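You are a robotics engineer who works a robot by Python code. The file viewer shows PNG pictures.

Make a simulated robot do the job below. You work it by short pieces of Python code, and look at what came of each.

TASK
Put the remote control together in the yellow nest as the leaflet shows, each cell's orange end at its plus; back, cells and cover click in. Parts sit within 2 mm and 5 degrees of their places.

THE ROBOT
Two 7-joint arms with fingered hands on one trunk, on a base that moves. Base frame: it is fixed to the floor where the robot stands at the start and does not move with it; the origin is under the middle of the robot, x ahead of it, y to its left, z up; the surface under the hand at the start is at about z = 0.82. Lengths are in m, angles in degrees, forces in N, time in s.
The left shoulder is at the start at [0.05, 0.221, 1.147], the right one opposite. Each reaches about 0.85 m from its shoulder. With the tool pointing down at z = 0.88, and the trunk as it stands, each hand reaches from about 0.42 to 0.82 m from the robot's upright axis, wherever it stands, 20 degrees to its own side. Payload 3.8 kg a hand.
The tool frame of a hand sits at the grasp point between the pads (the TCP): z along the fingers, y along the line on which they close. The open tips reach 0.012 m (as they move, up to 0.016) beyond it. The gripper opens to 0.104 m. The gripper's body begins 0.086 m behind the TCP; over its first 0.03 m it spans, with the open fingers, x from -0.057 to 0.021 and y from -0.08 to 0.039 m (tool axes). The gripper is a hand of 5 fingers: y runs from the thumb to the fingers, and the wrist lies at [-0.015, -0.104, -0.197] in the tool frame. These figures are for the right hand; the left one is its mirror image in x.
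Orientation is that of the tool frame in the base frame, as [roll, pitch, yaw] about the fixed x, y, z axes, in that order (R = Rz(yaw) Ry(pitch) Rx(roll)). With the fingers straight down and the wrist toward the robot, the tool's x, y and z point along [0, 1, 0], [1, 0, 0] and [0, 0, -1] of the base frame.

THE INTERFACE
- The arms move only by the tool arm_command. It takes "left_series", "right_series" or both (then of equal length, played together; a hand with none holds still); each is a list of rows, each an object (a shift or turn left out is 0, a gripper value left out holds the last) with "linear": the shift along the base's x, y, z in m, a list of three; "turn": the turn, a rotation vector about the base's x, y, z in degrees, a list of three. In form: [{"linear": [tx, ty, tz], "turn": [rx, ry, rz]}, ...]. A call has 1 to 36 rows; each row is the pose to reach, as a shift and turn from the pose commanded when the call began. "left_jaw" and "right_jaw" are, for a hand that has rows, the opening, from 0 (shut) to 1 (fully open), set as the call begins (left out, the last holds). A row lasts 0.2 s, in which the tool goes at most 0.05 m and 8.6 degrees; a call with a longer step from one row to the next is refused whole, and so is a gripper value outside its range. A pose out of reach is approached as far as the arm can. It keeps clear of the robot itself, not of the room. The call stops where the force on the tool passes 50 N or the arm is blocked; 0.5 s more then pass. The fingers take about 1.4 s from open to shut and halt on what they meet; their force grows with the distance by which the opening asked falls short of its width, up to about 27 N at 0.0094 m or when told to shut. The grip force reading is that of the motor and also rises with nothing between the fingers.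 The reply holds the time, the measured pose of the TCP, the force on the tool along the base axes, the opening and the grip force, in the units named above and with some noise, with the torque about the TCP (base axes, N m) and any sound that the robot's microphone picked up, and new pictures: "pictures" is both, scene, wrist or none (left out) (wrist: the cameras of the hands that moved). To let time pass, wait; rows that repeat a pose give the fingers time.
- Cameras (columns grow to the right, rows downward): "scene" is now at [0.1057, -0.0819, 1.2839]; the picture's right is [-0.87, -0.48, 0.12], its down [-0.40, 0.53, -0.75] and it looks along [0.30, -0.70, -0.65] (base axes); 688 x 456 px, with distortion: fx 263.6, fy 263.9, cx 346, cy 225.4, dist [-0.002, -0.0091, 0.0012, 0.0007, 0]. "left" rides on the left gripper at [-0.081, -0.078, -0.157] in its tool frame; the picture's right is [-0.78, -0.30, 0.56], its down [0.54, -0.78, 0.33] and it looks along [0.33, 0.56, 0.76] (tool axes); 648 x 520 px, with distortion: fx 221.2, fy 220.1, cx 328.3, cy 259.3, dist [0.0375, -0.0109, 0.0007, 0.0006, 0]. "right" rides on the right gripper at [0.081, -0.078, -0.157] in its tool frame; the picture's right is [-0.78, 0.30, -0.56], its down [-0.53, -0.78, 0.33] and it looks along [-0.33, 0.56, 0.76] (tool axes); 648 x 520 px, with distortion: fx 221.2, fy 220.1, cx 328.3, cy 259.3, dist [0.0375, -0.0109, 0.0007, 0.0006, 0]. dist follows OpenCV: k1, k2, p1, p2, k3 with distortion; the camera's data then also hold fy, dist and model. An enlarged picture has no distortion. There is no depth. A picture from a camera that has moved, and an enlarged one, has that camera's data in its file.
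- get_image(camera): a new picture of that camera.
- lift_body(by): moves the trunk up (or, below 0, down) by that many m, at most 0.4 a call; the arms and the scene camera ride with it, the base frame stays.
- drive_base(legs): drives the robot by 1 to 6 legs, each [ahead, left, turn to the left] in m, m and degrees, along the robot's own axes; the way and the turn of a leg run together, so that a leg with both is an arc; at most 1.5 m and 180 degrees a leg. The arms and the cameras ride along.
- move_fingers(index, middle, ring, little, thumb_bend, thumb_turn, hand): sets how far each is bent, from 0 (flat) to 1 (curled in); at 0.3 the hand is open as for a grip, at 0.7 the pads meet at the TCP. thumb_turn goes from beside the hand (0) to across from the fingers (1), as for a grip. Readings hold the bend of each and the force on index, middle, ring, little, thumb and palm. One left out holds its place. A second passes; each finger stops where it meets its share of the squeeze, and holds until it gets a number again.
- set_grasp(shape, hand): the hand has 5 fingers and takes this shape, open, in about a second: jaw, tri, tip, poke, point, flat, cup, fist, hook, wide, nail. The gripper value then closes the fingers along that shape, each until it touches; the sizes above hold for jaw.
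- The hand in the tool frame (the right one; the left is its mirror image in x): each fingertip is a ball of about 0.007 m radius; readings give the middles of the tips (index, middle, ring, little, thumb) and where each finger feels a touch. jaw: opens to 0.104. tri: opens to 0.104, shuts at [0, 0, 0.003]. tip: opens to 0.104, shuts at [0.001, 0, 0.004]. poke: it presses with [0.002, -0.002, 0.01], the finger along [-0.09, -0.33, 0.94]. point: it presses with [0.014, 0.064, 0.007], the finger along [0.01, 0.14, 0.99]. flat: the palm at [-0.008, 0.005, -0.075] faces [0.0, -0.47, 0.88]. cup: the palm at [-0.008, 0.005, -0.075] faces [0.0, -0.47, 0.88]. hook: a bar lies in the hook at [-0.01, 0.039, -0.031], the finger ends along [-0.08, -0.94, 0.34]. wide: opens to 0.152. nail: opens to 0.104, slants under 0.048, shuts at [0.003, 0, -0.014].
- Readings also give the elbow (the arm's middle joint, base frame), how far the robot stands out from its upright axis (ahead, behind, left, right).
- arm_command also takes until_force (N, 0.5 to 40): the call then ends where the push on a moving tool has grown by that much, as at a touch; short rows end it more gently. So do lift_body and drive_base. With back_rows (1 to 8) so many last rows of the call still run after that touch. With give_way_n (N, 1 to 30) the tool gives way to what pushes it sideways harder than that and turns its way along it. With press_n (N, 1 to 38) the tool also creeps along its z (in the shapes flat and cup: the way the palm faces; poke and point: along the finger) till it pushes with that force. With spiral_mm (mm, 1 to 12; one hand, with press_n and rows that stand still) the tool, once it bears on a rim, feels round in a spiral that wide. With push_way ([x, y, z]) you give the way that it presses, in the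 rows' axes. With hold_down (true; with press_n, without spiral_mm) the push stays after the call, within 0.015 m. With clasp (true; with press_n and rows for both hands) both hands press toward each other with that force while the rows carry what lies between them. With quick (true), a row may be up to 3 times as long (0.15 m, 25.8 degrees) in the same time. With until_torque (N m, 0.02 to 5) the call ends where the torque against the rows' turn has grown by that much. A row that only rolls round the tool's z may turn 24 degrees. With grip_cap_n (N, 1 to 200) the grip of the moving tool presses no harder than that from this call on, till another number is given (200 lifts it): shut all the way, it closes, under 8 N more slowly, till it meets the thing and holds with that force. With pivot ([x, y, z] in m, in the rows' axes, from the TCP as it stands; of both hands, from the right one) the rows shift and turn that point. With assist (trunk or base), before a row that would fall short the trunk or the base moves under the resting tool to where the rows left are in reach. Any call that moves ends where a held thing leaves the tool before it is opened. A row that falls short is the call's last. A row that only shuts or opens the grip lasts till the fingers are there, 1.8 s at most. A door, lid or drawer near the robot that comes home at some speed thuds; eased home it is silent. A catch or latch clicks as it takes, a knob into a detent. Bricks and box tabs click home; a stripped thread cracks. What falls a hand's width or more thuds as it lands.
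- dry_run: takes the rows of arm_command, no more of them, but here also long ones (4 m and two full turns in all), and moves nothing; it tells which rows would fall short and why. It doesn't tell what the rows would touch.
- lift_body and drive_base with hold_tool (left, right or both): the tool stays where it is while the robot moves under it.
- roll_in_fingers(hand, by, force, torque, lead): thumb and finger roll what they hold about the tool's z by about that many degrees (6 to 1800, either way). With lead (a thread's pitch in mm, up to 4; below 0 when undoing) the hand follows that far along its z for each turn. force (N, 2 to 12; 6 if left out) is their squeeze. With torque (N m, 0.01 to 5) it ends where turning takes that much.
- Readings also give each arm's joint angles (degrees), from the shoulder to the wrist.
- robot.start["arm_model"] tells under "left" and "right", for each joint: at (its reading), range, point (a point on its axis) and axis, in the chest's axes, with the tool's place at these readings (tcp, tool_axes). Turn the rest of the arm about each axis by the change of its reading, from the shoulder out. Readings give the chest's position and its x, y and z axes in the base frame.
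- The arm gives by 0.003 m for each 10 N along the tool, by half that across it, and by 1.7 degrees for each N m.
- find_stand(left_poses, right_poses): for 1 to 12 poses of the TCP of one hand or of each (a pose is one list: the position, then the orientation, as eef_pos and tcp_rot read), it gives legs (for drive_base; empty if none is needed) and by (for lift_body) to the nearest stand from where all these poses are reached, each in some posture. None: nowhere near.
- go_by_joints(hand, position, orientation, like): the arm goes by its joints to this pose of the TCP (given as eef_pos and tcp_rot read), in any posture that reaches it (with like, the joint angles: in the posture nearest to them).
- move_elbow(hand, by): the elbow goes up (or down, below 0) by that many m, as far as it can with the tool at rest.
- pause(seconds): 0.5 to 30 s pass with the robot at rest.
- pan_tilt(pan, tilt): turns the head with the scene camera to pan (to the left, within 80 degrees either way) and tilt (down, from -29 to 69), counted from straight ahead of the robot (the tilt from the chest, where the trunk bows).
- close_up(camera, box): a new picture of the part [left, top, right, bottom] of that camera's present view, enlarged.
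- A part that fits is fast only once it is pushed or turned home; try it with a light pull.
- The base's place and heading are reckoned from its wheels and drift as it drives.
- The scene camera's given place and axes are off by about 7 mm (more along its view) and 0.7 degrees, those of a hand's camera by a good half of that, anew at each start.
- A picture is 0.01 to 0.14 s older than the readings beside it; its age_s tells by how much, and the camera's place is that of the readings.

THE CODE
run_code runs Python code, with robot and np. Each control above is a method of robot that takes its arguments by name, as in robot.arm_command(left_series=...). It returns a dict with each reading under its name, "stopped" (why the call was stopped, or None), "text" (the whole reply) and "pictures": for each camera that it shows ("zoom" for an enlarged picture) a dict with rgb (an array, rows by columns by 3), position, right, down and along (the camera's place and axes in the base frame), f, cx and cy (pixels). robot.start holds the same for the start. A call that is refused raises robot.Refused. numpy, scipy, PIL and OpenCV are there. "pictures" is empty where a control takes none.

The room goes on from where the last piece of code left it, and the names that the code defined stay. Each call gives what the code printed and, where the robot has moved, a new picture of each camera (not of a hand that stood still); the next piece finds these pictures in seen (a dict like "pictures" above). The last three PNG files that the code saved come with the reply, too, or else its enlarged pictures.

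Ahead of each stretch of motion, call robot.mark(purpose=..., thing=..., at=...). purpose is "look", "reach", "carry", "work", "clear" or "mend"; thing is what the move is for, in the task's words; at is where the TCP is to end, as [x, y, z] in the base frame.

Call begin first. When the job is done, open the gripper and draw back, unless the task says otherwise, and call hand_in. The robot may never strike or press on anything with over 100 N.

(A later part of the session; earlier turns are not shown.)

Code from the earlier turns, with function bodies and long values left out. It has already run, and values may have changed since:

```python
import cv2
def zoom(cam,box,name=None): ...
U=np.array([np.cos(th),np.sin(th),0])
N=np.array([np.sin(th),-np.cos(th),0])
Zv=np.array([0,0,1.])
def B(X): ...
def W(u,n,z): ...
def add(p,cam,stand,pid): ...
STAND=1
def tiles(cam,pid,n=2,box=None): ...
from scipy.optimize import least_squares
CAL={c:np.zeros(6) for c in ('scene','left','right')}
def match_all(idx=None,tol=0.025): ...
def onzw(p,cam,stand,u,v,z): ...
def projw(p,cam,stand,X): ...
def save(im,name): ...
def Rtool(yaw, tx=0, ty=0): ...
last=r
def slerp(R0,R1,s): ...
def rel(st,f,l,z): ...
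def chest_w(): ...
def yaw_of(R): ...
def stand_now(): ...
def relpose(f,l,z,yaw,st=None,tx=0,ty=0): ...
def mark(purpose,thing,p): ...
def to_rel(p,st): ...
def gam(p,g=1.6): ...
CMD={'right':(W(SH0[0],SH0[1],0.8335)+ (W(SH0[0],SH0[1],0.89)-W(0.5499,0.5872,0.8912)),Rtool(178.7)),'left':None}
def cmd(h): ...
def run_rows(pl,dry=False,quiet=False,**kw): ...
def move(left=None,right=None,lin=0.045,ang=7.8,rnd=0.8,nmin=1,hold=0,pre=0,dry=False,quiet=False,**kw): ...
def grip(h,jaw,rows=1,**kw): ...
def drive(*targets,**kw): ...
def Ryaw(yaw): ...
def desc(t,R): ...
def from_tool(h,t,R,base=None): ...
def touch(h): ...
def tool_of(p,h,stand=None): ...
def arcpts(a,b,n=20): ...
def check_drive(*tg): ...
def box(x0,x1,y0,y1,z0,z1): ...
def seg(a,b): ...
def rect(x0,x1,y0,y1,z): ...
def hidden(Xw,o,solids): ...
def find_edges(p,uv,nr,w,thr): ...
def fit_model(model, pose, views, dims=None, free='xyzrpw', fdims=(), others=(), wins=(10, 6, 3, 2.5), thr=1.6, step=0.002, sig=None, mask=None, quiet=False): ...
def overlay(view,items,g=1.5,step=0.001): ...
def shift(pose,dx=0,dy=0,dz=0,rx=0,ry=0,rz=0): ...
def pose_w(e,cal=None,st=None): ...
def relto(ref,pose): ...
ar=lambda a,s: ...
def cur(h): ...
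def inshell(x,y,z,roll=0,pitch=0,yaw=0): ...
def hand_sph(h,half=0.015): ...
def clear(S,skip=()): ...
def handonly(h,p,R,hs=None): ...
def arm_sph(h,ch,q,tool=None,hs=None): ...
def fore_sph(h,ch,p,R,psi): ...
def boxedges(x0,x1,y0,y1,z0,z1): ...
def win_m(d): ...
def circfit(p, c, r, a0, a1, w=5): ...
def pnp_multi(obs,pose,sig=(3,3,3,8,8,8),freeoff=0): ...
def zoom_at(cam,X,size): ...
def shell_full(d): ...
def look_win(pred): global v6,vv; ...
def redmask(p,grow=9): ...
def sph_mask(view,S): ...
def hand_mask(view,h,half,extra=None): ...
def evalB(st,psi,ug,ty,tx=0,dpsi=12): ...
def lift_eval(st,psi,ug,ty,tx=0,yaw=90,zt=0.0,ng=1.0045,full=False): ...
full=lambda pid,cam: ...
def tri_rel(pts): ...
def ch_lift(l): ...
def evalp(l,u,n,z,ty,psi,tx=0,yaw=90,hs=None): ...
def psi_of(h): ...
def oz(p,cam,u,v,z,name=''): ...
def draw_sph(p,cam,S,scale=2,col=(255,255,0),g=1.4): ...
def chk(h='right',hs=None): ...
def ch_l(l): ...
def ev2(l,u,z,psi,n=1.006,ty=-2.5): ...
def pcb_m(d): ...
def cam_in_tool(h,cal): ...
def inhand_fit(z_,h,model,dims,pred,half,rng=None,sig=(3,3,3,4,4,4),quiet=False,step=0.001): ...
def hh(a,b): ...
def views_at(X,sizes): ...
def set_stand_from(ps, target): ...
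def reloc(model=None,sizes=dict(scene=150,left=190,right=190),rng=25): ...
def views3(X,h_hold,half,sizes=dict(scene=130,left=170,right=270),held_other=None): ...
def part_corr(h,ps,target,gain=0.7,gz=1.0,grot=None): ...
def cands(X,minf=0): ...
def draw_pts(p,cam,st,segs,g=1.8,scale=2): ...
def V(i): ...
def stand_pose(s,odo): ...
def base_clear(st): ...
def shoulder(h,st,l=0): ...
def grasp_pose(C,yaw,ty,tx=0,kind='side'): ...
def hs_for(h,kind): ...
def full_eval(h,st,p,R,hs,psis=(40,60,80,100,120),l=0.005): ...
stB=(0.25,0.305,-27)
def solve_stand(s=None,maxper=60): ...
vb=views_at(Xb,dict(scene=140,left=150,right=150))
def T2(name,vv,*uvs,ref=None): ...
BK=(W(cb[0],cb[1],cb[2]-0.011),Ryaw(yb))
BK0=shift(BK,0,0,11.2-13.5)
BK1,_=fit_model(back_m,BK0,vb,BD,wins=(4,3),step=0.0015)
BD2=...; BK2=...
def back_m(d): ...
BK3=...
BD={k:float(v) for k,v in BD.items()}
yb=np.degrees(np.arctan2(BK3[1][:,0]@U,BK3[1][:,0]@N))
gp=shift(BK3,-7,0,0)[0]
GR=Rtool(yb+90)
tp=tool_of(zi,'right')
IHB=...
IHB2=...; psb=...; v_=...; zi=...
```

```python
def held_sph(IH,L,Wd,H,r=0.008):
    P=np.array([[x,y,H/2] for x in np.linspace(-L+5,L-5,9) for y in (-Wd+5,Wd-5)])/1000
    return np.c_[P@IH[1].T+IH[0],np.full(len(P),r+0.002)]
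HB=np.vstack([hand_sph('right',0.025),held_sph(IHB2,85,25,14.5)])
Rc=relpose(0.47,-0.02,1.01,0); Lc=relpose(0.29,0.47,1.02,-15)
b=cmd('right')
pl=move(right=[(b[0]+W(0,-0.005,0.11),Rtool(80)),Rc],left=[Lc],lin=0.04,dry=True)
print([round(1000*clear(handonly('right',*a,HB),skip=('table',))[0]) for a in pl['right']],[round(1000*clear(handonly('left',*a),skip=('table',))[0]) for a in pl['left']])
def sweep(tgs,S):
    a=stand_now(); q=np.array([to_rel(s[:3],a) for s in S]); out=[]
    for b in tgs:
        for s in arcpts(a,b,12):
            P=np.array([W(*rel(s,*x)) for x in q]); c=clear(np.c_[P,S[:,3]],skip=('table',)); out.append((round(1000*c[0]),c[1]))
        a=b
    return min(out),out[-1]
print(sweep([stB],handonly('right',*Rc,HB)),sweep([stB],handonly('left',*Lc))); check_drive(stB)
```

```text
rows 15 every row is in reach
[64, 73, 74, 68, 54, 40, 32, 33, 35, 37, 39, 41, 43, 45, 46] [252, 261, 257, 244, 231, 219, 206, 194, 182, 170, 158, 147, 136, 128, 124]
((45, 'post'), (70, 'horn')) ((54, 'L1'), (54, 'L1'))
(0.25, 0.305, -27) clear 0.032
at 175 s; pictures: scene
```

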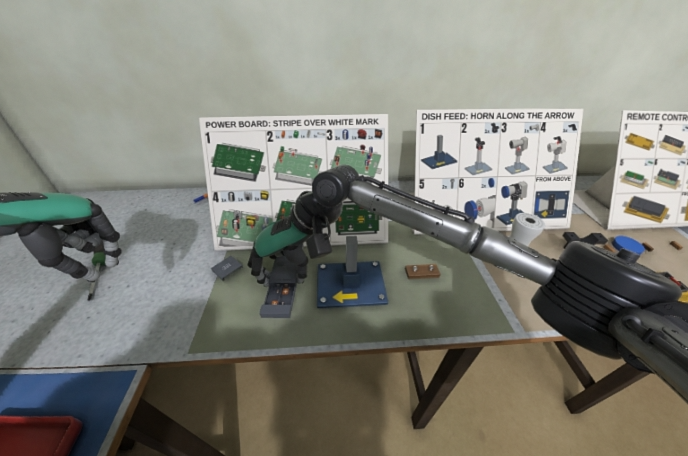

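```python
r=run_rows(pl); touch('right')
if r['stopped'] is None:
    A_=arm_sph('left',chest_w(),np.array(last['left_joint angles']),cur('left')); A2=arm_sph('right',chest_w(),np.array(last['right_joint angles']),cur('right'),HB)
    c1=sweep([stB],np.vstack(list(A_.values()))); c2=sweep([stB],np.vstack(list(A2.values()))); print(c1,c2)
    if min(c1[0][0],c2[0][0])>25:
        mark('reach','cell',W(0.66,0.983,0.833))
        r=drive(stB); touch('right')
```

```text
t 178.1 stopped: None
  left [0.7442 0.4244 1.0192] yaw -15.4 tilt [-0.1 -0.1] F [-0.4  0.6  0.5] w 0.0101 g 0.0 ff [0.1, 0.0, 0.0, 0.0, 0.0, 0.0] 
     q [-22.5, 46.4, 73.7, 126.0, 86.9, -100.9, -16.7] elb [0.723 0.098 0.987]
  right [0.2517 0.6015 1.0097] yaw -0.4 tilt [ 0.  -0.3] F [ 0.1 -0.2  0. ] w 0.043 g 11.4 ff [5.9, 6.1, 0.1, 0.1, 11.9, 0.1] 
     q [88.4, 29.7, -70.3, 117.5, 51.4, -101.5, 76.5] elb [-0.074  0.441  1.112]
  > left joints allow a turn about the tool's z of: [90.0, -90.0]
  > right joints allow a turn about the tool's z of: [130.0, -220.0]
right tips [[0.0087, 0.0278, 0.0039], [-0.0094, 0.0291, 0.0035], [-0.025, -0.0037, -0.0646], [-0.0374, -0.0058, -0.0701], [0.0006, -0.0309, 0.0029]] ['right_touch: [[0.0088, 0.0241, 0.004], [-0.0093, 0.0242, 0.0041], -, -, [0.0006, -0.0268, 0.0021]]']
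((53, 'L1'), (53, 'L1')) ((44, 'post'), (70, 'horn'))
t 180.1 stopped: None
  left [0.5366 0.7791 1.0193] yaw -42.2 tilt [-0.1 -0.1] F [-0.1 -0.7  0. ] w 0.0101 g 0.2 ff [0.0, 0.0, 0.1, 0.1, 0.1, 0.0] 
     q [-22.4, 46.4, 73.6, 126.0, 86.8, -100.9, -16.7] elb [0.663 0.483 0.987]
  right [0.0177 0.714  1.0116] yaw -27.1 tilt [-0.3  0. ] F [ 0.2 -0.2 -0.4] w 0.0425 g 12.0 ff [5.8, 6.2, 0.0, 0.0, 12.0, 0.1] 
     q [88.1, 29.9, -70.2, 117.7, 51.2, -101.1, 76.6] elb [-0.203  0.429  1.114]
stand [  0.245   0.304 -27.26 ] out [0.533, 0.351, 0.562, 0.403]
right tips [[0.0087, 0.0278, 0.0039], [-0.0094, 0.0291, 0.0035], [-0.025, -0.0037, -0.0646], [-0.0374, -0.0058, -0.0701], [0.0006, -0.0309, 0.0029]] ['right_touch: [[0.0085, 0.0239, 0.0045], [-0.009, 0.0243, 0.0036], -, -, [0.0003, -0.0264, 0.0033]]']
at 180 s; pictures: scene, right, left
```

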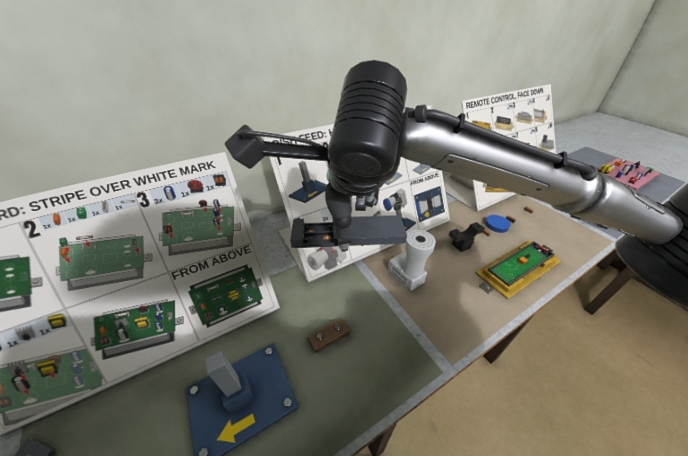

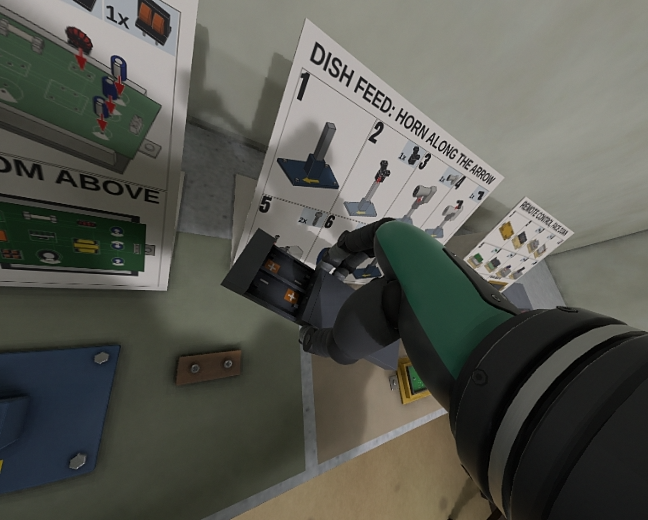

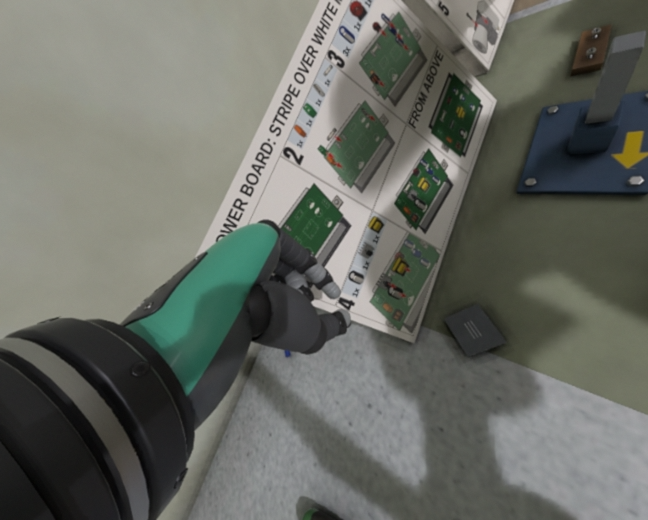

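```python
tiles('left','lB',2,box=(270,0,648,380)); tiles('scene','sB',2,box=(0,150,400,456)); tiles('right','rB',1,box=(0,0,360,290))
match_all(tol=0.04); solve_stand(); print('base clear',base_clear(stand_now()))
zcov=zoom_at('left',W(0.50,0.70,0.826),100); add(zcov,'left',STAND,'lB'); save(gam(zcov,1.9),'cover')
hov=(W(0.662,0.975,0.895),Rtool(-42))
pl=move(left=[(W(0.66,0.84,0.99),Rtool(-42)),hov],lin=0.04,dry=True)
HE=hand_sph('left',0.03)
print([round(1000*clear(handonly('left',*a,HE),skip=('table',))[0]) for a in pl['left']])
print(psi_of('left'),full_eval('left',stand_now(),*hov,HE,psis=(20,40,60,80,100)))
```

```text
n 6665 shift [-1.7  0.1] deg 0.22 med mm 0.74 stand [  0.2434   0.3036 -27.0434]
base clear 0.04380294199593279
rows 9 every row is in reach
[41, 24, 34, 50, 65, 76, 76, 51, 38]
(np.float64(42.49270598847049), np.float64(0.3356568953829991)) [(20, 22, 60, 38, 135, 134), (40, 30, 60, 38, 137, 155), (60, 39, 60, 38, 137, 164), (80, 49, 60, 38, 137, 167), (100, 36, 60, 38, 135, 168)]
at 180 s; pictures: scene, cover.png
```

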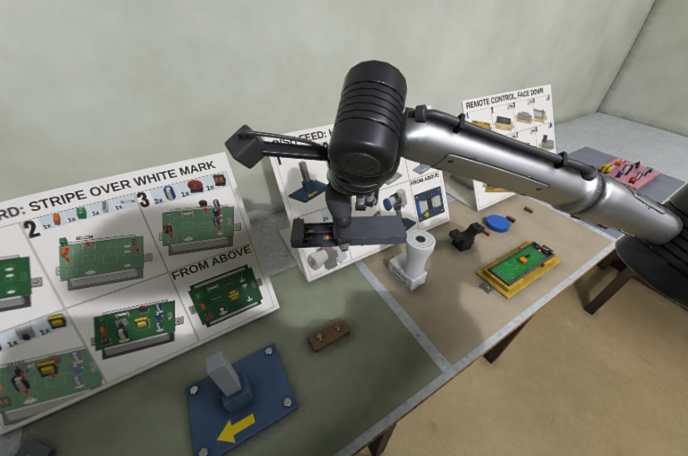

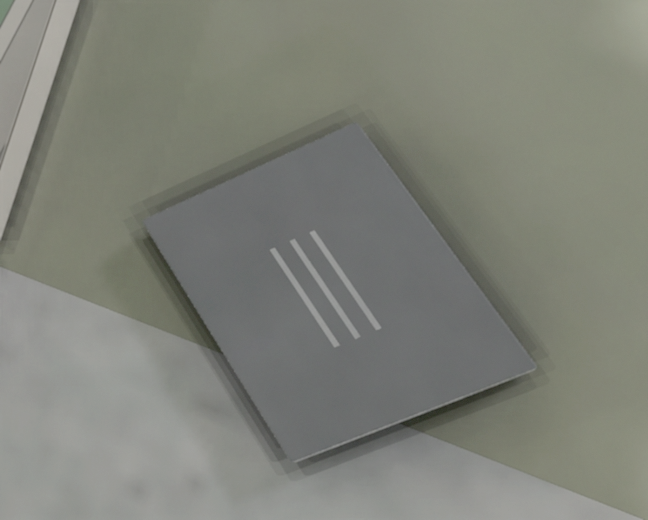

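```python
r=move(left=[(W(0.665,0.815,0.99),Rtool(-42)),hov],lin=0.04,left_jaw=0.56,grip_cap_n=9)
touch('left'); touch('right'); print(psi_of('left'),last['right_grasp_force'])
z1=zoom_at('left',W(0.66,0.983,0.825),90); save(gam(z1,1.6),'c1')
z2=zoom_at('left',W(0.524,0.997,0.825),90); save(gam(z2,1.9),'c2')
z3=zoom_at('left',W(0.58,0.99,0.825),260); save(gam(z3,1.7),'c3')
```

```text
t 183.2 stopped: None
  left [0.6609 0.9738 0.8948] yaw -42.0 tilt [-0.1 -0.1] F [-0.7  0.1  0. ] w 0.0559 g 0.0 ff [0.1, 0.1, 0.0, 0.0, 0.0, 0.1] 
     q [-1.1, 71.7, 28.2, 61.4, 94.6, -73.7, -53.6] elb [0.664 0.585 1.065]
  > left joints allow a turn about the tool's z of: [10.0, -170.0]
left tips [[0.0001, 0.0358, 0.0039], [0.0083, -0.0028, -0.0469], [0.0249, -0.0068, -0.0561], [0.0376, -0.0084, -0.0615], [0.0, -0.0368, 0.0034]] []
right tips [[0.0087, 0.0278, 0.0039], [-0.0088, 0.0284, 0.0036], [-0.025, -0.0037, -0.0646], [-0.0374, -0.0058, -0.0701], [0.0006, -0.0309, 0.0029]] ['right_touch: [[0.0094, 0.0237, 0.0042], [-0.0088, 0.0236, 0.004], -, -, [-0.0005, -0.026, 0.0029]]']
(np.float64(64.89560537684916), np.float64(0.5635422962454393)) 12.1
at 183 s; pictures: scene, left, c1.png, c2.png, c3.png
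```

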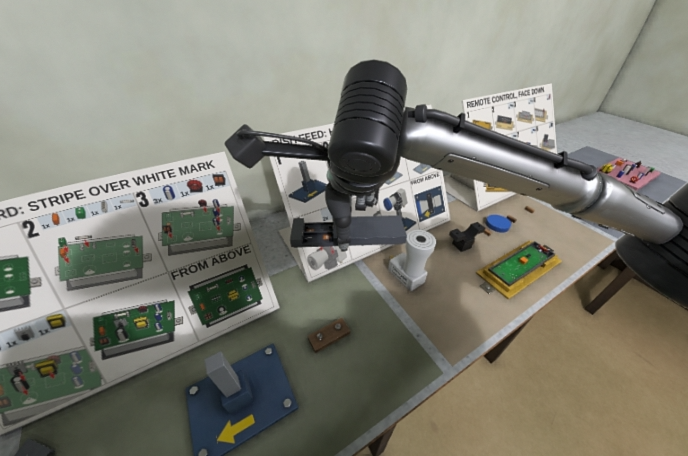

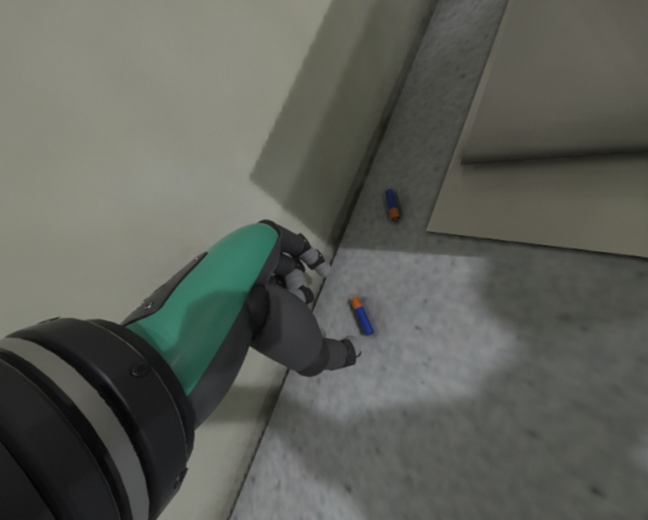

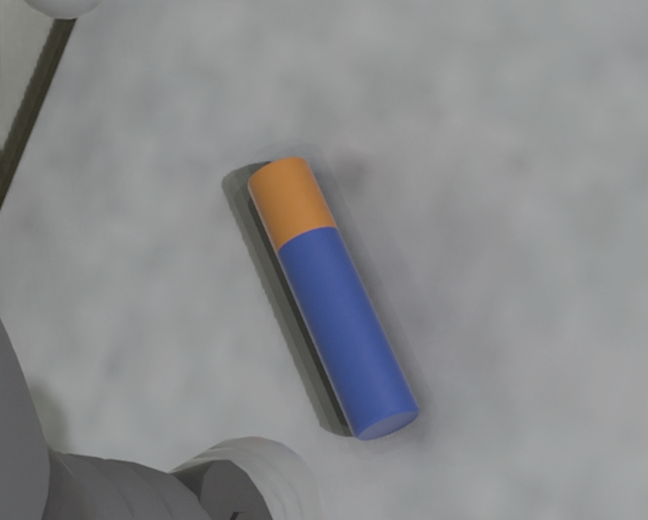

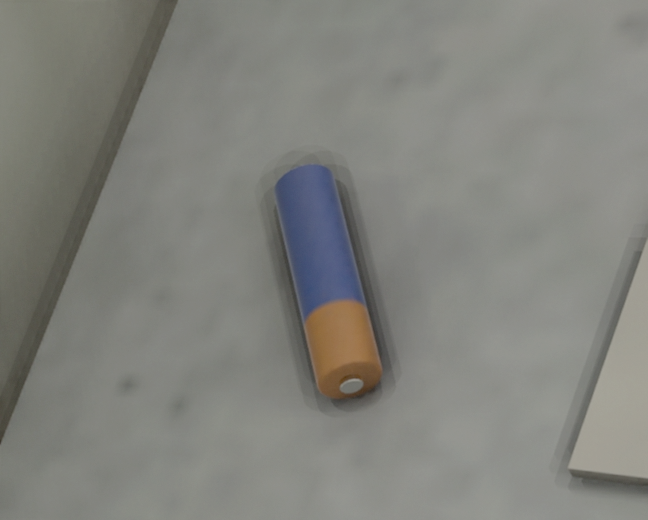

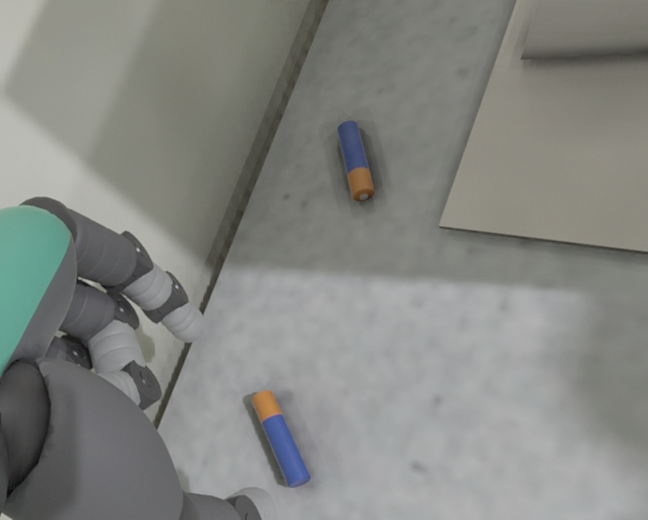

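```python
CD=dict(R=5.25,xm=-22.25,xp=21.45,xb=8.5)   # x toward the plus end; body from xm to xp, nub to 22.25
def cell_pts(d,pose,o,an=None):
    t,R=pose; oc=R.T@(o-t)*1000; r=d['R']; a0=np.arctan2(oc[2],oc[1]); da=np.arccos(r/np.hypot(oc[1],oc[2]))
    P=[];T=[]
    xs=np.linspace(d['xm']+1.5,d['xp']-1.5,30)
    for s in (1,-1): a=a0+s*da; P+=[(x,r*np.cos(a),r*np.sin(a)) for x in xs]; T+=[(1,0,0)]*len(xs)
    vis=a0+np.linspace(-0.85,0.85,14)*da
    def ring(x,A): 
        for a in A: P.append((x,r*np.cos(a),r*np.sin(a))); T.append((0,-np.sin(a),np.cos(a)))
    ring(d['xb'],vis); ring(d['xb'],vis)
    for k,x,s in ((0,d['xm'],-1),(1,d['xp'],1)):
        facing=s*(oc[0]-x)>0 if an is None else an[k]
        ring(x,vis+np.pi if facing else vis)
    return np.array(P)@R.T/1000+t,np.array(T)@R.T,[(oc[0]-d['xm'])<0,(oc[0]-d['xp'])>0]
def fit_cell(pose,views,d=None,free='xyw',fdims=(),wins=(12,6,3),others=(),sig=None,quiet=False,thr=1.2):
    d0=dict(d or CD); idx=['xyzrpw'.index(c) for c in free]; x=np.zeros(len(idx)+len(fdims)); sg=np.array(sig if sig is not None else [5]*len(x),float)
    def unpack(x):
        v=np.zeros(6); v[idx]=x[:len(idx)]; dd=dict(d0)
        for k,nm in enumerate(fdims): dd[nm]=d0[nm]+x[len(idx)+k]
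        return shift(pose,*v),dd
    for w in wins:
        ps,dd=unpack(x); obs=[]
        for p,cam,st in views:
            o=pose_w(dict(p=p,cam=cam,stand=st))[1]; X,T,an=cell_pts(dd,ps,o); uv=projw(p,cam,st,X); tg=projw(p,cam,st,X+1e-4*T)-uv; tg/=np.linalg.norm(tg,axis=1)[:,None]; nr=np.c_[-tg[:,1],tg[:,0]]
            H,Wd=p['rgb'].shape[:2]; ok=(uv[:,0]>w+3)&(uv[:,0]<Wd-w-4)&(uv[:,1]>w+3)&(uv[:,1]<H-w-4)
            if others: ok&=~hidden(X,o,list(others))
            if p.get('_mask') is not None: ok&=~p['_mask'][np.clip(uv[:,1].astype(int),0,H-1),np.clip(uv[:,0].astype(int),0,Wd-1)]
            i=np.nonzero(ok)[0]
            if len(i)==0: continue
            e,good=find_edges(chroma(p),uv[i],nr[i],w,thr); i=i[good]; obs.append((p,cam,st,o,an,i,uv[i]+e[good,None]*nr[i],nr[i]))
        def res(x):
            ps,dd=unpack(x); return np.r_[np.concatenate([((projw(p,cam,st,cell_pts(dd,ps,o,an)[0][i])-q)*nr).sum(1) for p,cam,st,o,an,i,q,nr in obs]),x/sg]
        o_=least_squares(res,x,loss='cauchy',f_scale=max(0.7,w/4),max_nfev=15); x=o_.x
    ps,dd=unpack(x); e=o_.fun[:-len(x)]
    if not quiet: print('cell',desc(*ps),{k:round(float(dd[k]),2) for k in fdims},'n',len(e),'inl %.2f'%(np.abs(e)<1).mean(),'med %.2f'%np.median(np.abs(e)))
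    return ps,dd
def chroma(p):
    if '_ch' not in p:
        a=p['rgb'].astype(float); s=a.sum(2,keepdims=True)/3+12; p['_ch']=dict(rgb=np.clip(128+(a-a.mean(2,keepdims=True))/s*90,0,255).astype(np.uint8))
    return p['_ch']
def cell_ov(v,ps,d=None,g=1.7):
    p,cam,st=v; im=np.ascontiguousarray(gam(p,g)); X,_,_=cell_pts(d or CD,ps,pose_w(dict(p=p,cam=cam,stand=st))[1])
    for q in projw(p,cam,st,X): cv2.circle(im,(int(round(q[0])),int(round(q[1]))),1,(0,255,0),-1)
    return im
def cell_from(v,uvm,uvp,z=0.825):
    a=onzw(*v,*uvm,z); b=onzw(*v,*uvp,z); d_=B(b-a); return ((a+b)/2,Ryaw(np.degrees(np.arctan2(d_[0],d_[1]))))
v1=(z1,'left',STAND); v2=(z2,'left',STAND)
c1=cell_from(v1,(387,426),(277,172)); c2=cell_from(v2,(304,186),(349,377)); print(desc(*c1),desc(*c2))
c1,d1=fit_cell(c1,[v1],fdims=('R','xp','xb')); c2,d2=fit_cell(c2,[v2],fdims=('R','xp','xb'))
save(np.hstack([cell_ov(v1,c1,d1),cell_ov(v2,c2,d2)]),'a')
print(B(tool_of(z1,'left')[0]),B(cmd('left')[0]))
for uv in ((328,1),(225,262),(158,425)): oz(z3,'left',*uv,0.8197,'edge')
oz(z3,'left',440,226,0.822,'L1 base corner'); oz(z3,'left',647,250,0.822,'L1 base edge')
```

```text
[664.7 980.6 825. ] yaw -40.86 pitch(x end up) 0.0 roll(y side up) 0.0 [527.7 995.8 825. ] yaw 121.41 pitch(x end up) 0.0 roll(y side up) 0.0
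cell [663.9 981.4 825. ] yaw -40.54 pitch(x end up) 0.0 roll(y side up) 0.0 {'R': 4.93, 'xp': 19.99, 'xb': 7.45} n 116 inl 0.97 med 0.16
cell [528.8 995.1 825. ] yaw 121.47 pitch(x end up) 0.0 roll(y side up) 0.0 {'R': 4.92, 'xp': 19.85, 'xb': 7.17} n 116 inl 0.97 med 0.14
[0.6603 0.9735 0.8948] [0.662 0.975 0.895]
edge [ 423.  1054.2  819.7]
edge [ 591.4 1051.2  819.7]
edge [ 685.7 1051.2  819.7]
L1 base corner [554.8 946.9 822. ]
L1 base edge [553.4 876.3 822. ]
at 183 s; pictures: a.png
```

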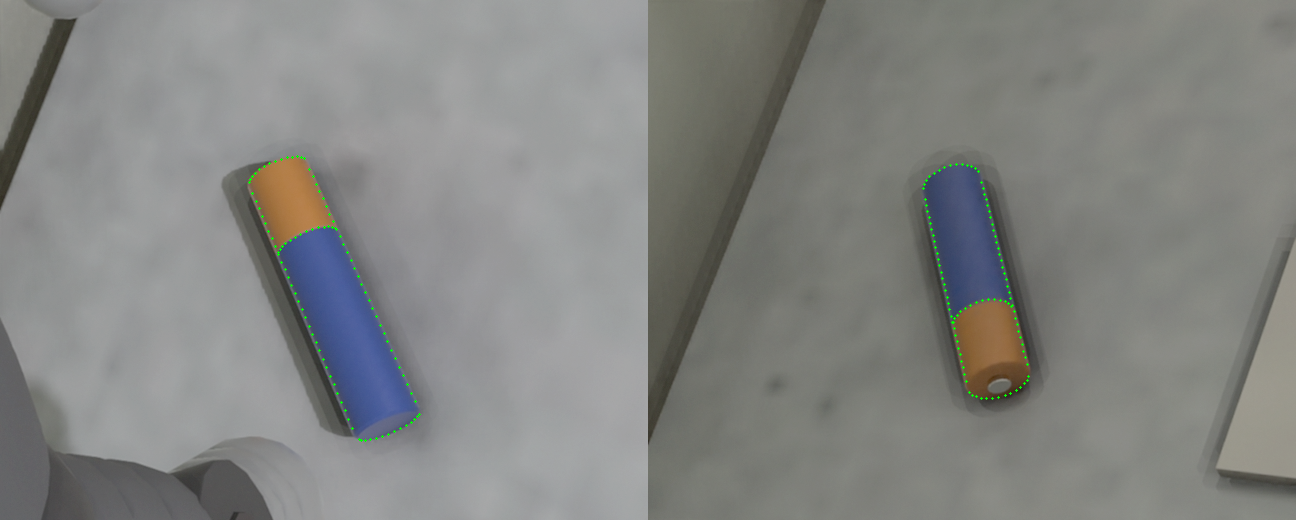

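```python
def tip_px(z_,h,k,cal=None):
    R,t=cam_in_tool(h,cal or CAL); Xc=(np.array(last[h+'_fingertips'][k])-t)@R
    return np.array([z_['f']*Xc[0]/Xc[2]+z_['cx'],z_['f']*Xc[1]/Xc[2]+z_['cy']]),z_['f']*0.0075/Xc[2],Xc[2]
zi_=zoom('left',[295,245,345,285]); zt_=zoom('left',[325,330,375,370]); ims=[]
for z_,k in ((zi_,0),(zt_,4)):
    c,r_,dz=tip_px(z_,'left',k); im=np.ascontiguousarray(gam(z_,1.7)); cv2.circle(im,(int(c[0]),int(c[1])),int(r_),(255,255,0),1); cv2.circle(im,(int(c[0]),int(c[1])),2,(255,255,0),1); ims.append(im); print(c,r_,z_['f']/dz/1000)
save(np.hstack(ims),'a'); print(cam_in_tool('left',CAL)[1])
```

```text
[376.9177 319.1159] 102.11952186042537 13.615936248056716
[337.2186 204.715 ] 127.96187663157747 17.061583550876996
[-0.0787 -0.0753 -0.1562]
at 183 s; pictures: a.png
```

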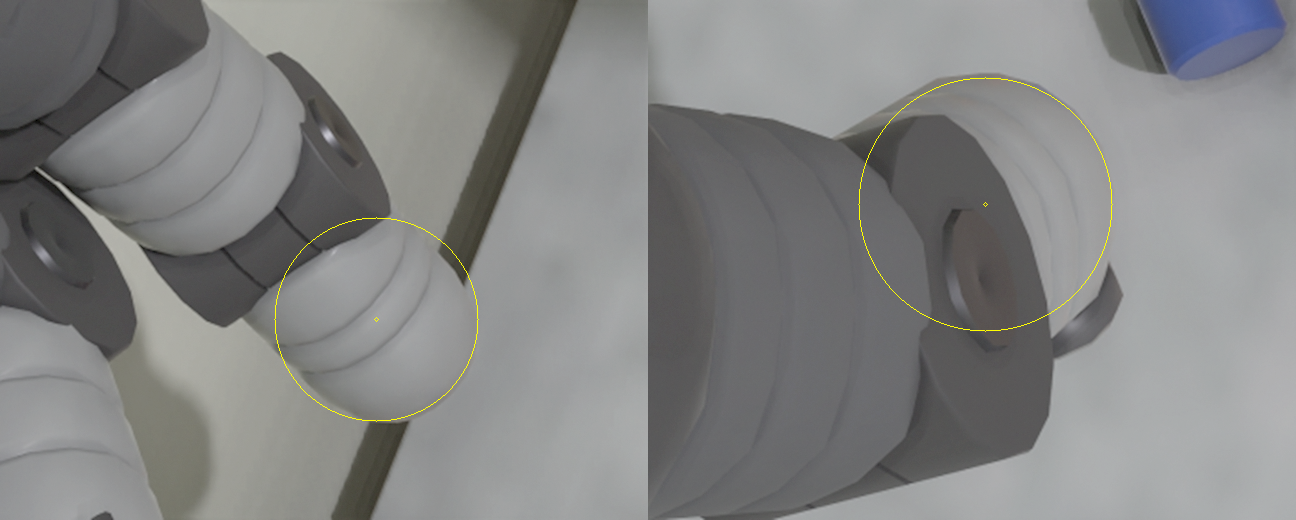

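```python
RC=Rtool(-40.5); b=cmd('left'); g=W(0.6648,0.9832,0)
rows=[(b[0]*(1-s)+(g+Zv*0.895)*s+Zv*(z-0.895),slerp(b[1],RC,s)) for s,z in ((0.2,0.889),(0.6,0.876),(0.9,0.861),(1,0.848),(1,0.840))]
r=run_rows({'left':rows})
zq=zoom_at('left',c1[0],110); vq=(zq,'left',STAND); hand_mask(vq,'left',0.028)
cq,dq=fit_cell(c1,[vq],d=d1,fdims=('R','xp','xb'),wins=(14,7,3)); save(cell_ov(vq,cq,dq),'a')
tp=tool_of(zq,'left'); print('in tool',(tp[1].T@(cq[0]-tp[0])*1000).round(1),'yaw diff',np.degrees(np.arctan2(cq[1][:,0]@U,cq[1][:,0]@N))-yaw_of(tp[1]))
```

```text
t 184.9 stopped: None
  left [0.6636 0.9827 0.8411] yaw -40.6 tilt [ 0.  -0.2] F [-0.2 -0.4  0.2] w 0.0559 g 0.0 ff [0.0, 0.0, 0.0, 0.0, 0.1, 0.1] 
     q [7.0, 70.1, 15.2, 54.6, 96.7, -67.8, -58.2] elb [0.655 0.596 1.053]
  > left joints allow a turn about the tool's z of: [20.0, -150.0]
cell [664.5 982.1 825. ] yaw -40.56 pitch(x end up) 0.0 roll(y side up) 0.0 {'R': 4.94, 'xp': 20.24, 'xb': 7.63} n 106 inl 0.98 med 0.15
in tool [ 0.1 -1.  17.1] yaw diff 0.09942802898748226
at 185 s; pictures: scene, left, a.png
```

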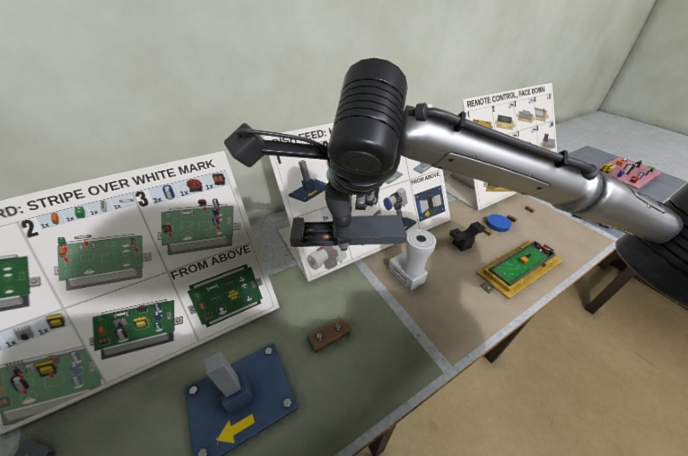

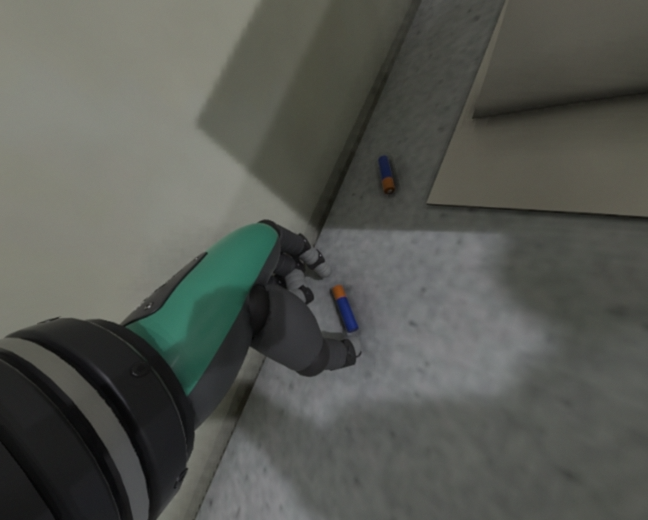

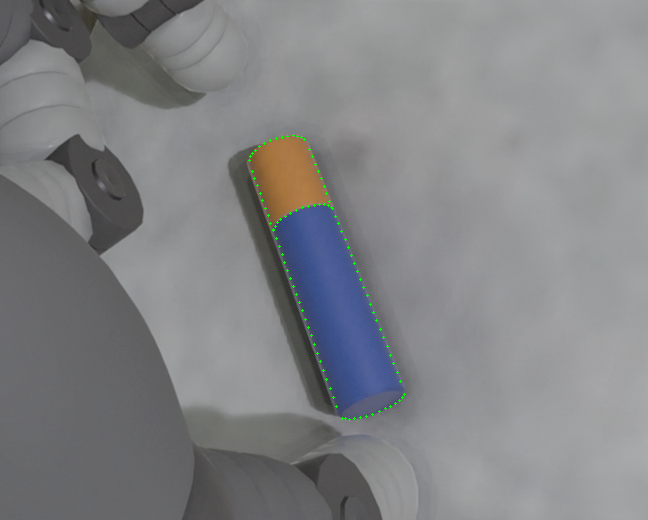

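```python
b=cmd('left')
rows=[(b[0]-Zv*dz,b[1]) for dz in (0.003,0.005,0.006,0.007,0.008,0.009,0.010,0.011,0.012,0.013)]
r=run_rows({'left':rows},until_force=1.5); touch('left')
zq=zoom_at('left',cq[0],110); vq=(zq,'left',STAND); hand_mask(vq,'left',0.028)
cq,dq=fit_cell(cq,[vq],d=dq,fdims=('R','xp','xb'),wins=(14,7,3)); save(cell_ov(vq,cq,dq),'a')
tp=tool_of(zq,'left'); print('in tool',(tp[1].T@(cq[0]-tp[0])*1000).round(1),'yaw diff',np.degrees(np.arctan2(cq[1][:,0]@U,cq[1][:,0]@N))-yaw_of(tp[1]))
```

```text
t 187.0 stopped: stopped in row 8 (left hand): the force on the tool changed by as much as was asked; the commanded pose now lies on the row's line, as far along as the tool got
  left [0.6633 0.9828 0.8326] yaw -40.6 tilt [-0.1 -0.2] F [-0.4 -0.6  1.3] w 0.0555 g 0.0 ff [1.3, 0.0, 0.0, 0.0, 0.0, 0.0] 
     q [8.1, 69.2, 14.2, 53.8, 96.4, -67.3, -59.1] elb [0.651 0.596 1.051]
  > left joints allow a turn about the tool's z of: [20.0, -90.0]
  > stopped in row 8 (left hand): the force on the tool changed by as much as was asked; the commanded pose now lies on the row's line, as far along as the tool got
left tips [[0.0001, 0.0358, 0.0039], [0.0083, -0.0028, -0.0469], [0.0249, -0.0068, -0.0561], [0.0376, -0.0084, -0.0615], [0.0, -0.0368, 0.0034]] ['left_touch: [[-0.0029, 0.0398, 0.0118], -, -, -, -]']
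cell [664.9 982.1 825. ] yaw -40.54 pitch(x end up) 0.0 roll(y side up) 0.0 {'R': 4.92, 'xp': 20.1, 'xb': 7.56} n 106 inl 0.99 med 0.16
in tool [ 0.3 -1.4  7.7] yaw diff 0.05855464512086428
at 187 s; pictures: scene, left, a.png
```

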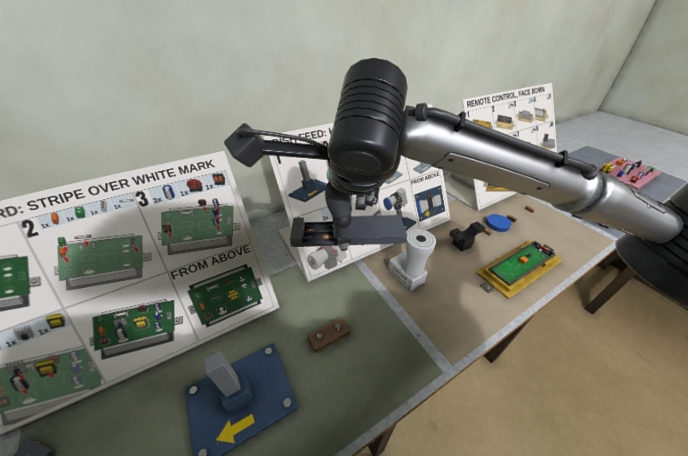

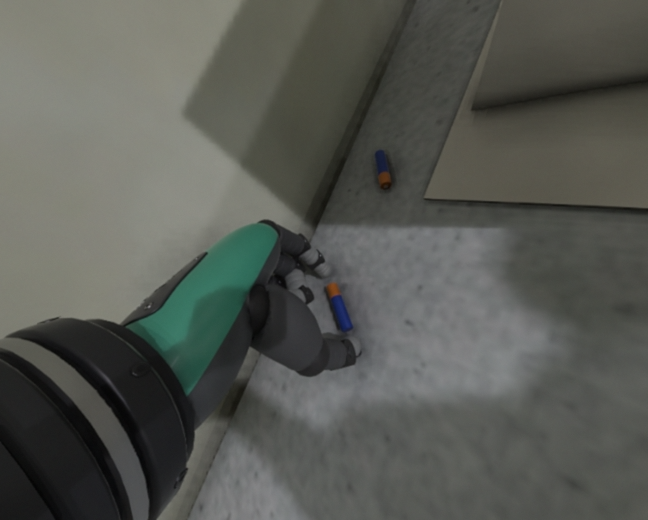

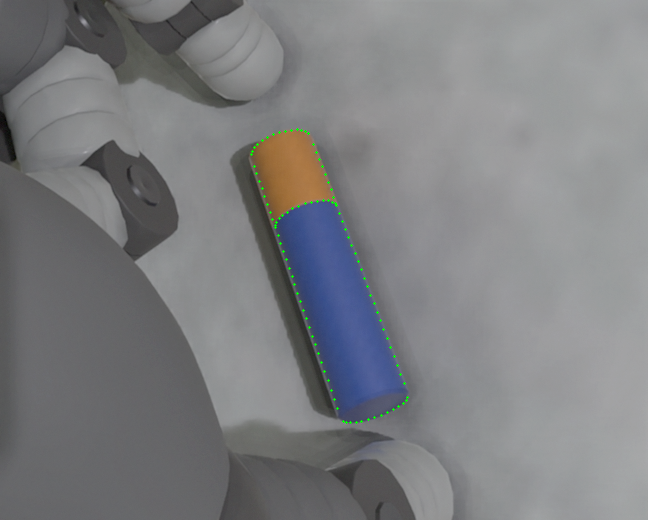

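```python
b=cur('left'); CMD['left']=b
r=run_rows({'left':[(b[0]+Zv*0.0003,b[1])]},left_jaw=0.0,grip_cap_n=6); touch('left')
def cell_in_hand(pred_ih,h='left',free='xyzpw',half=0.021,name='a',sig=(3,3,2,4,4)):
    pr=from_tool(h,*pred_ih); z_=zoom_at(h,pr[0],110); v=(z_,h,STAND); tp=tool_of(z_,h); pr=from_tool(h,*pred_ih,base=tp)
    ft=np.array(last[h+'_fingertips'])[[0,4]]; z_['_mask']=sph_mask(v,np.c_[ft@tp[1].T+tp[0],[0.0088,0.0092]])
    ps,_=fit_cell(pr,[v],d=CD,free=free,wins=(14,7,3),sig=sig); save(cell_ov(v,ps),name)
    ih=(tp[1].T@(ps[0]-tp[0]),tp[1].T@ps[1]); print('in tool',(ih[0]*1000).round(1),'axis',ih[1][:,0].round(3)); return ih
CD=dict(R=4.92,xm=-21.7,xp=20.55,xb=8.05)
cq=shift(cq,-0.55); IC0=(tp[1].T@(cq[0]-tp[0]),tp[1].T@cq[1]); IC0=(np.array([0,0,0.007]),IC0[1])
IC1=cell_in_hand(IC0)
```

```text
t 187.9 stopped: None
  left [0.6625 0.9835 0.8328] yaw -40.6 tilt [-0.1 -0.2] F [0.1 1.2 2. ] w 0.0431 g 0.5 ff [2.5, 0.1, 0.1, 0.1, 0.7, 0.0] 
     q [8.3, 69.2, 14.0, 53.7, 96.4, -67.3, -59.0] elb [0.653 0.599 1.051]
  > left joints allow a turn about the tool's z of: [20.0, -170.0]
left tips [[0.0001, 0.0291, 0.0044], [0.0083, -0.0028, -0.0469], [0.0249, -0.0068, -0.0561], [0.0376, -0.0084, -0.0615], [0.0007, -0.0292, 0.0037]] ['left_touch: [[-0.0022, 0.0296, 0.0097], -, -, -, [0.0001, -0.0248, 0.0052]]']
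cell [663.  983.9 824.8] yaw -40.74 pitch(x end up) 0.2 roll(y side up) 0.0 {} n 91 inl 1.00 med 0.18
in tool [0.4 0.3 8.3] axis [-0.003  1.    -0.002]
at 188 s; pictures: scene, left, a.png
```

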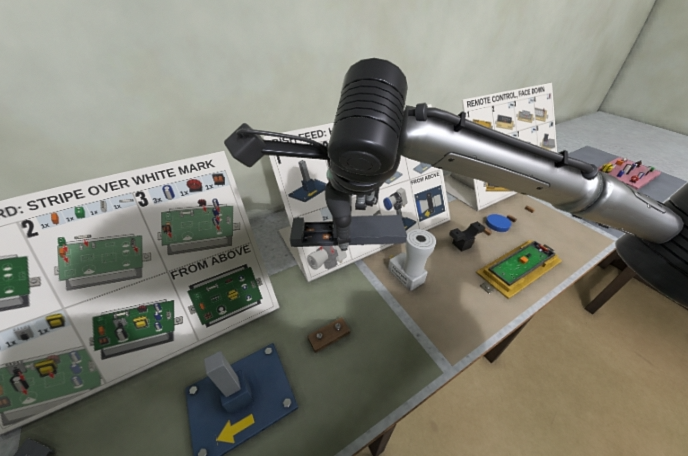

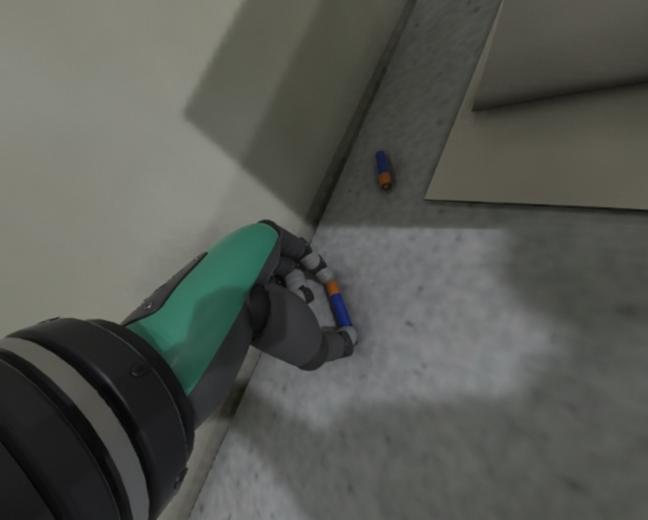

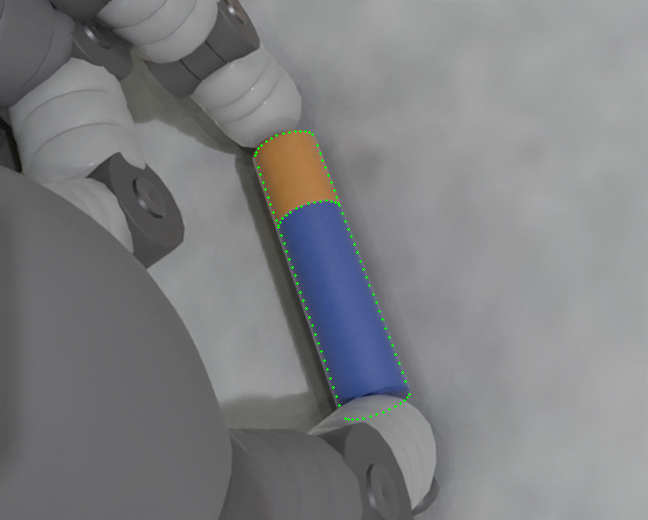

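```python
mark('carry','cell',inshell(-45,7,30)[0])
b=cmd('left')
r=run_rows({'left':[(b[0]+Zv*dz,b[1]) for dz in (0,0,0.002,0.005,0.009,0.012)]}); touch('left')
IC2=cell_in_hand(IC1)
```

```text
t 190.0 stopped: None
  left [0.6636 0.9843 0.844 ] yaw -40.6 tilt [ 0.1 -0.2] F [-0.2 -0.3 -0.2] w 0.0389 g 6.7 ff [5.7, 0.1, 0.0, 0.1, 5.6, 0.1] 
     q [7.3, 70.2, 15.4, 54.7, 96.5, -68.1, -58.0] elb [0.654 0.596 1.056]
  > left joints allow a turn about the tool's z of: [20.0, -160.0]
left tips [[-0.0003, 0.028, 0.0041], [0.0092, -0.0021, -0.0581], [0.0245, -0.0053, -0.0654], [0.0373, -0.0049, -0.0715], [0.0005, -0.0263, 0.0028]] ['left_touch: [[0.0006, 0.0222, 0.0031], -, -, -, [0.0004, -0.0223, 0.0038]]']
cell [663.6 984.4 837.2] yaw -40.68 pitch(x end up) -0.1 roll(y side up) -0.0 {} n 86 inl 1.00 med 0.16
in tool [-0.2 -0.5  7.6] axis [-0.001  1.    -0.   ]
at 190 s; pictures: scene, left, a.png
```

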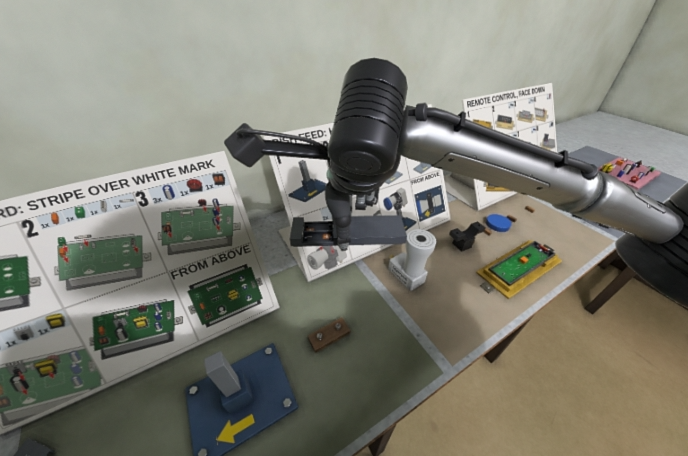

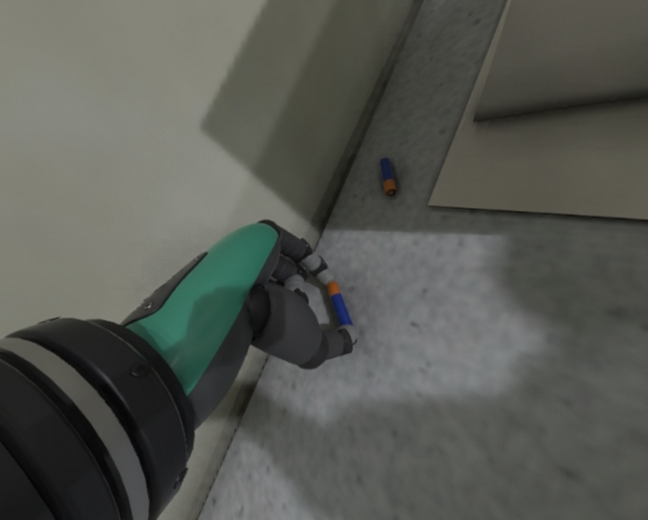

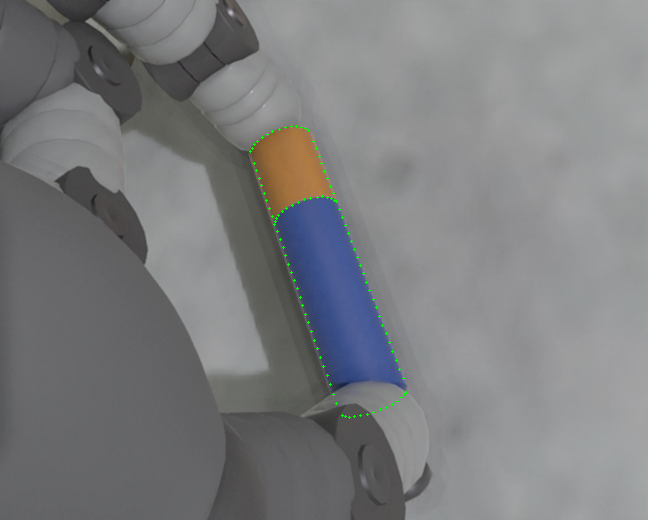

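```python
zw1=zoom('left',[170,100,260,172]); zw1b=zoom('left',[330,120,450,216]); add(zw1b,'left',STAND,'lB2')
c2b,_=fit_cell(shift(c2,-0.55),[(zw1b,'left',STAND)],wins=(14,7,3))
Lc=relpose(0.42,0.20,1.0,-25)
b=cmd('left')
pl=move(left=[(b[0]+W(0,-0.005,0.05),b[1]),(W(0.675,0.80,0.99),Rtool(-42)),(W(0.55,0.72,1.0),Rtool(-46)),Lc],lin=0.04,dry=True)
HC=hand_sph('left',0.022)
print([round(1000*clear(handonly('left',*a,HC),skip=('table',))[0]) for a in pl['left']],round(1000*hh(handonly('left',*Lc,HC),handonly('right',*cur('right'),HB))))
check_drive((0.25,0.15,-12),(-0.35,0.10,0))
save(gam(zw1,1.5),'w1')
```

```text
cell [527.7 997.9 825. ] yaw 121.51 pitch(x end up) 0.0 roll(y side up) 0.0 {} n 116 inl 0.97 med 0.39
rows 20 every row is in reach
[35, 48, 75, 85, 79, 76, 77, 75, 70, 79, 84, 78, 53, 44, 56, 64, 59, 47, 24, 14] 76
(0.25, 0.15, -12) clear 0.045
(-0.35, 0.1, 0) clear 0.125
at 190 s; pictures: scene, w1.png
```

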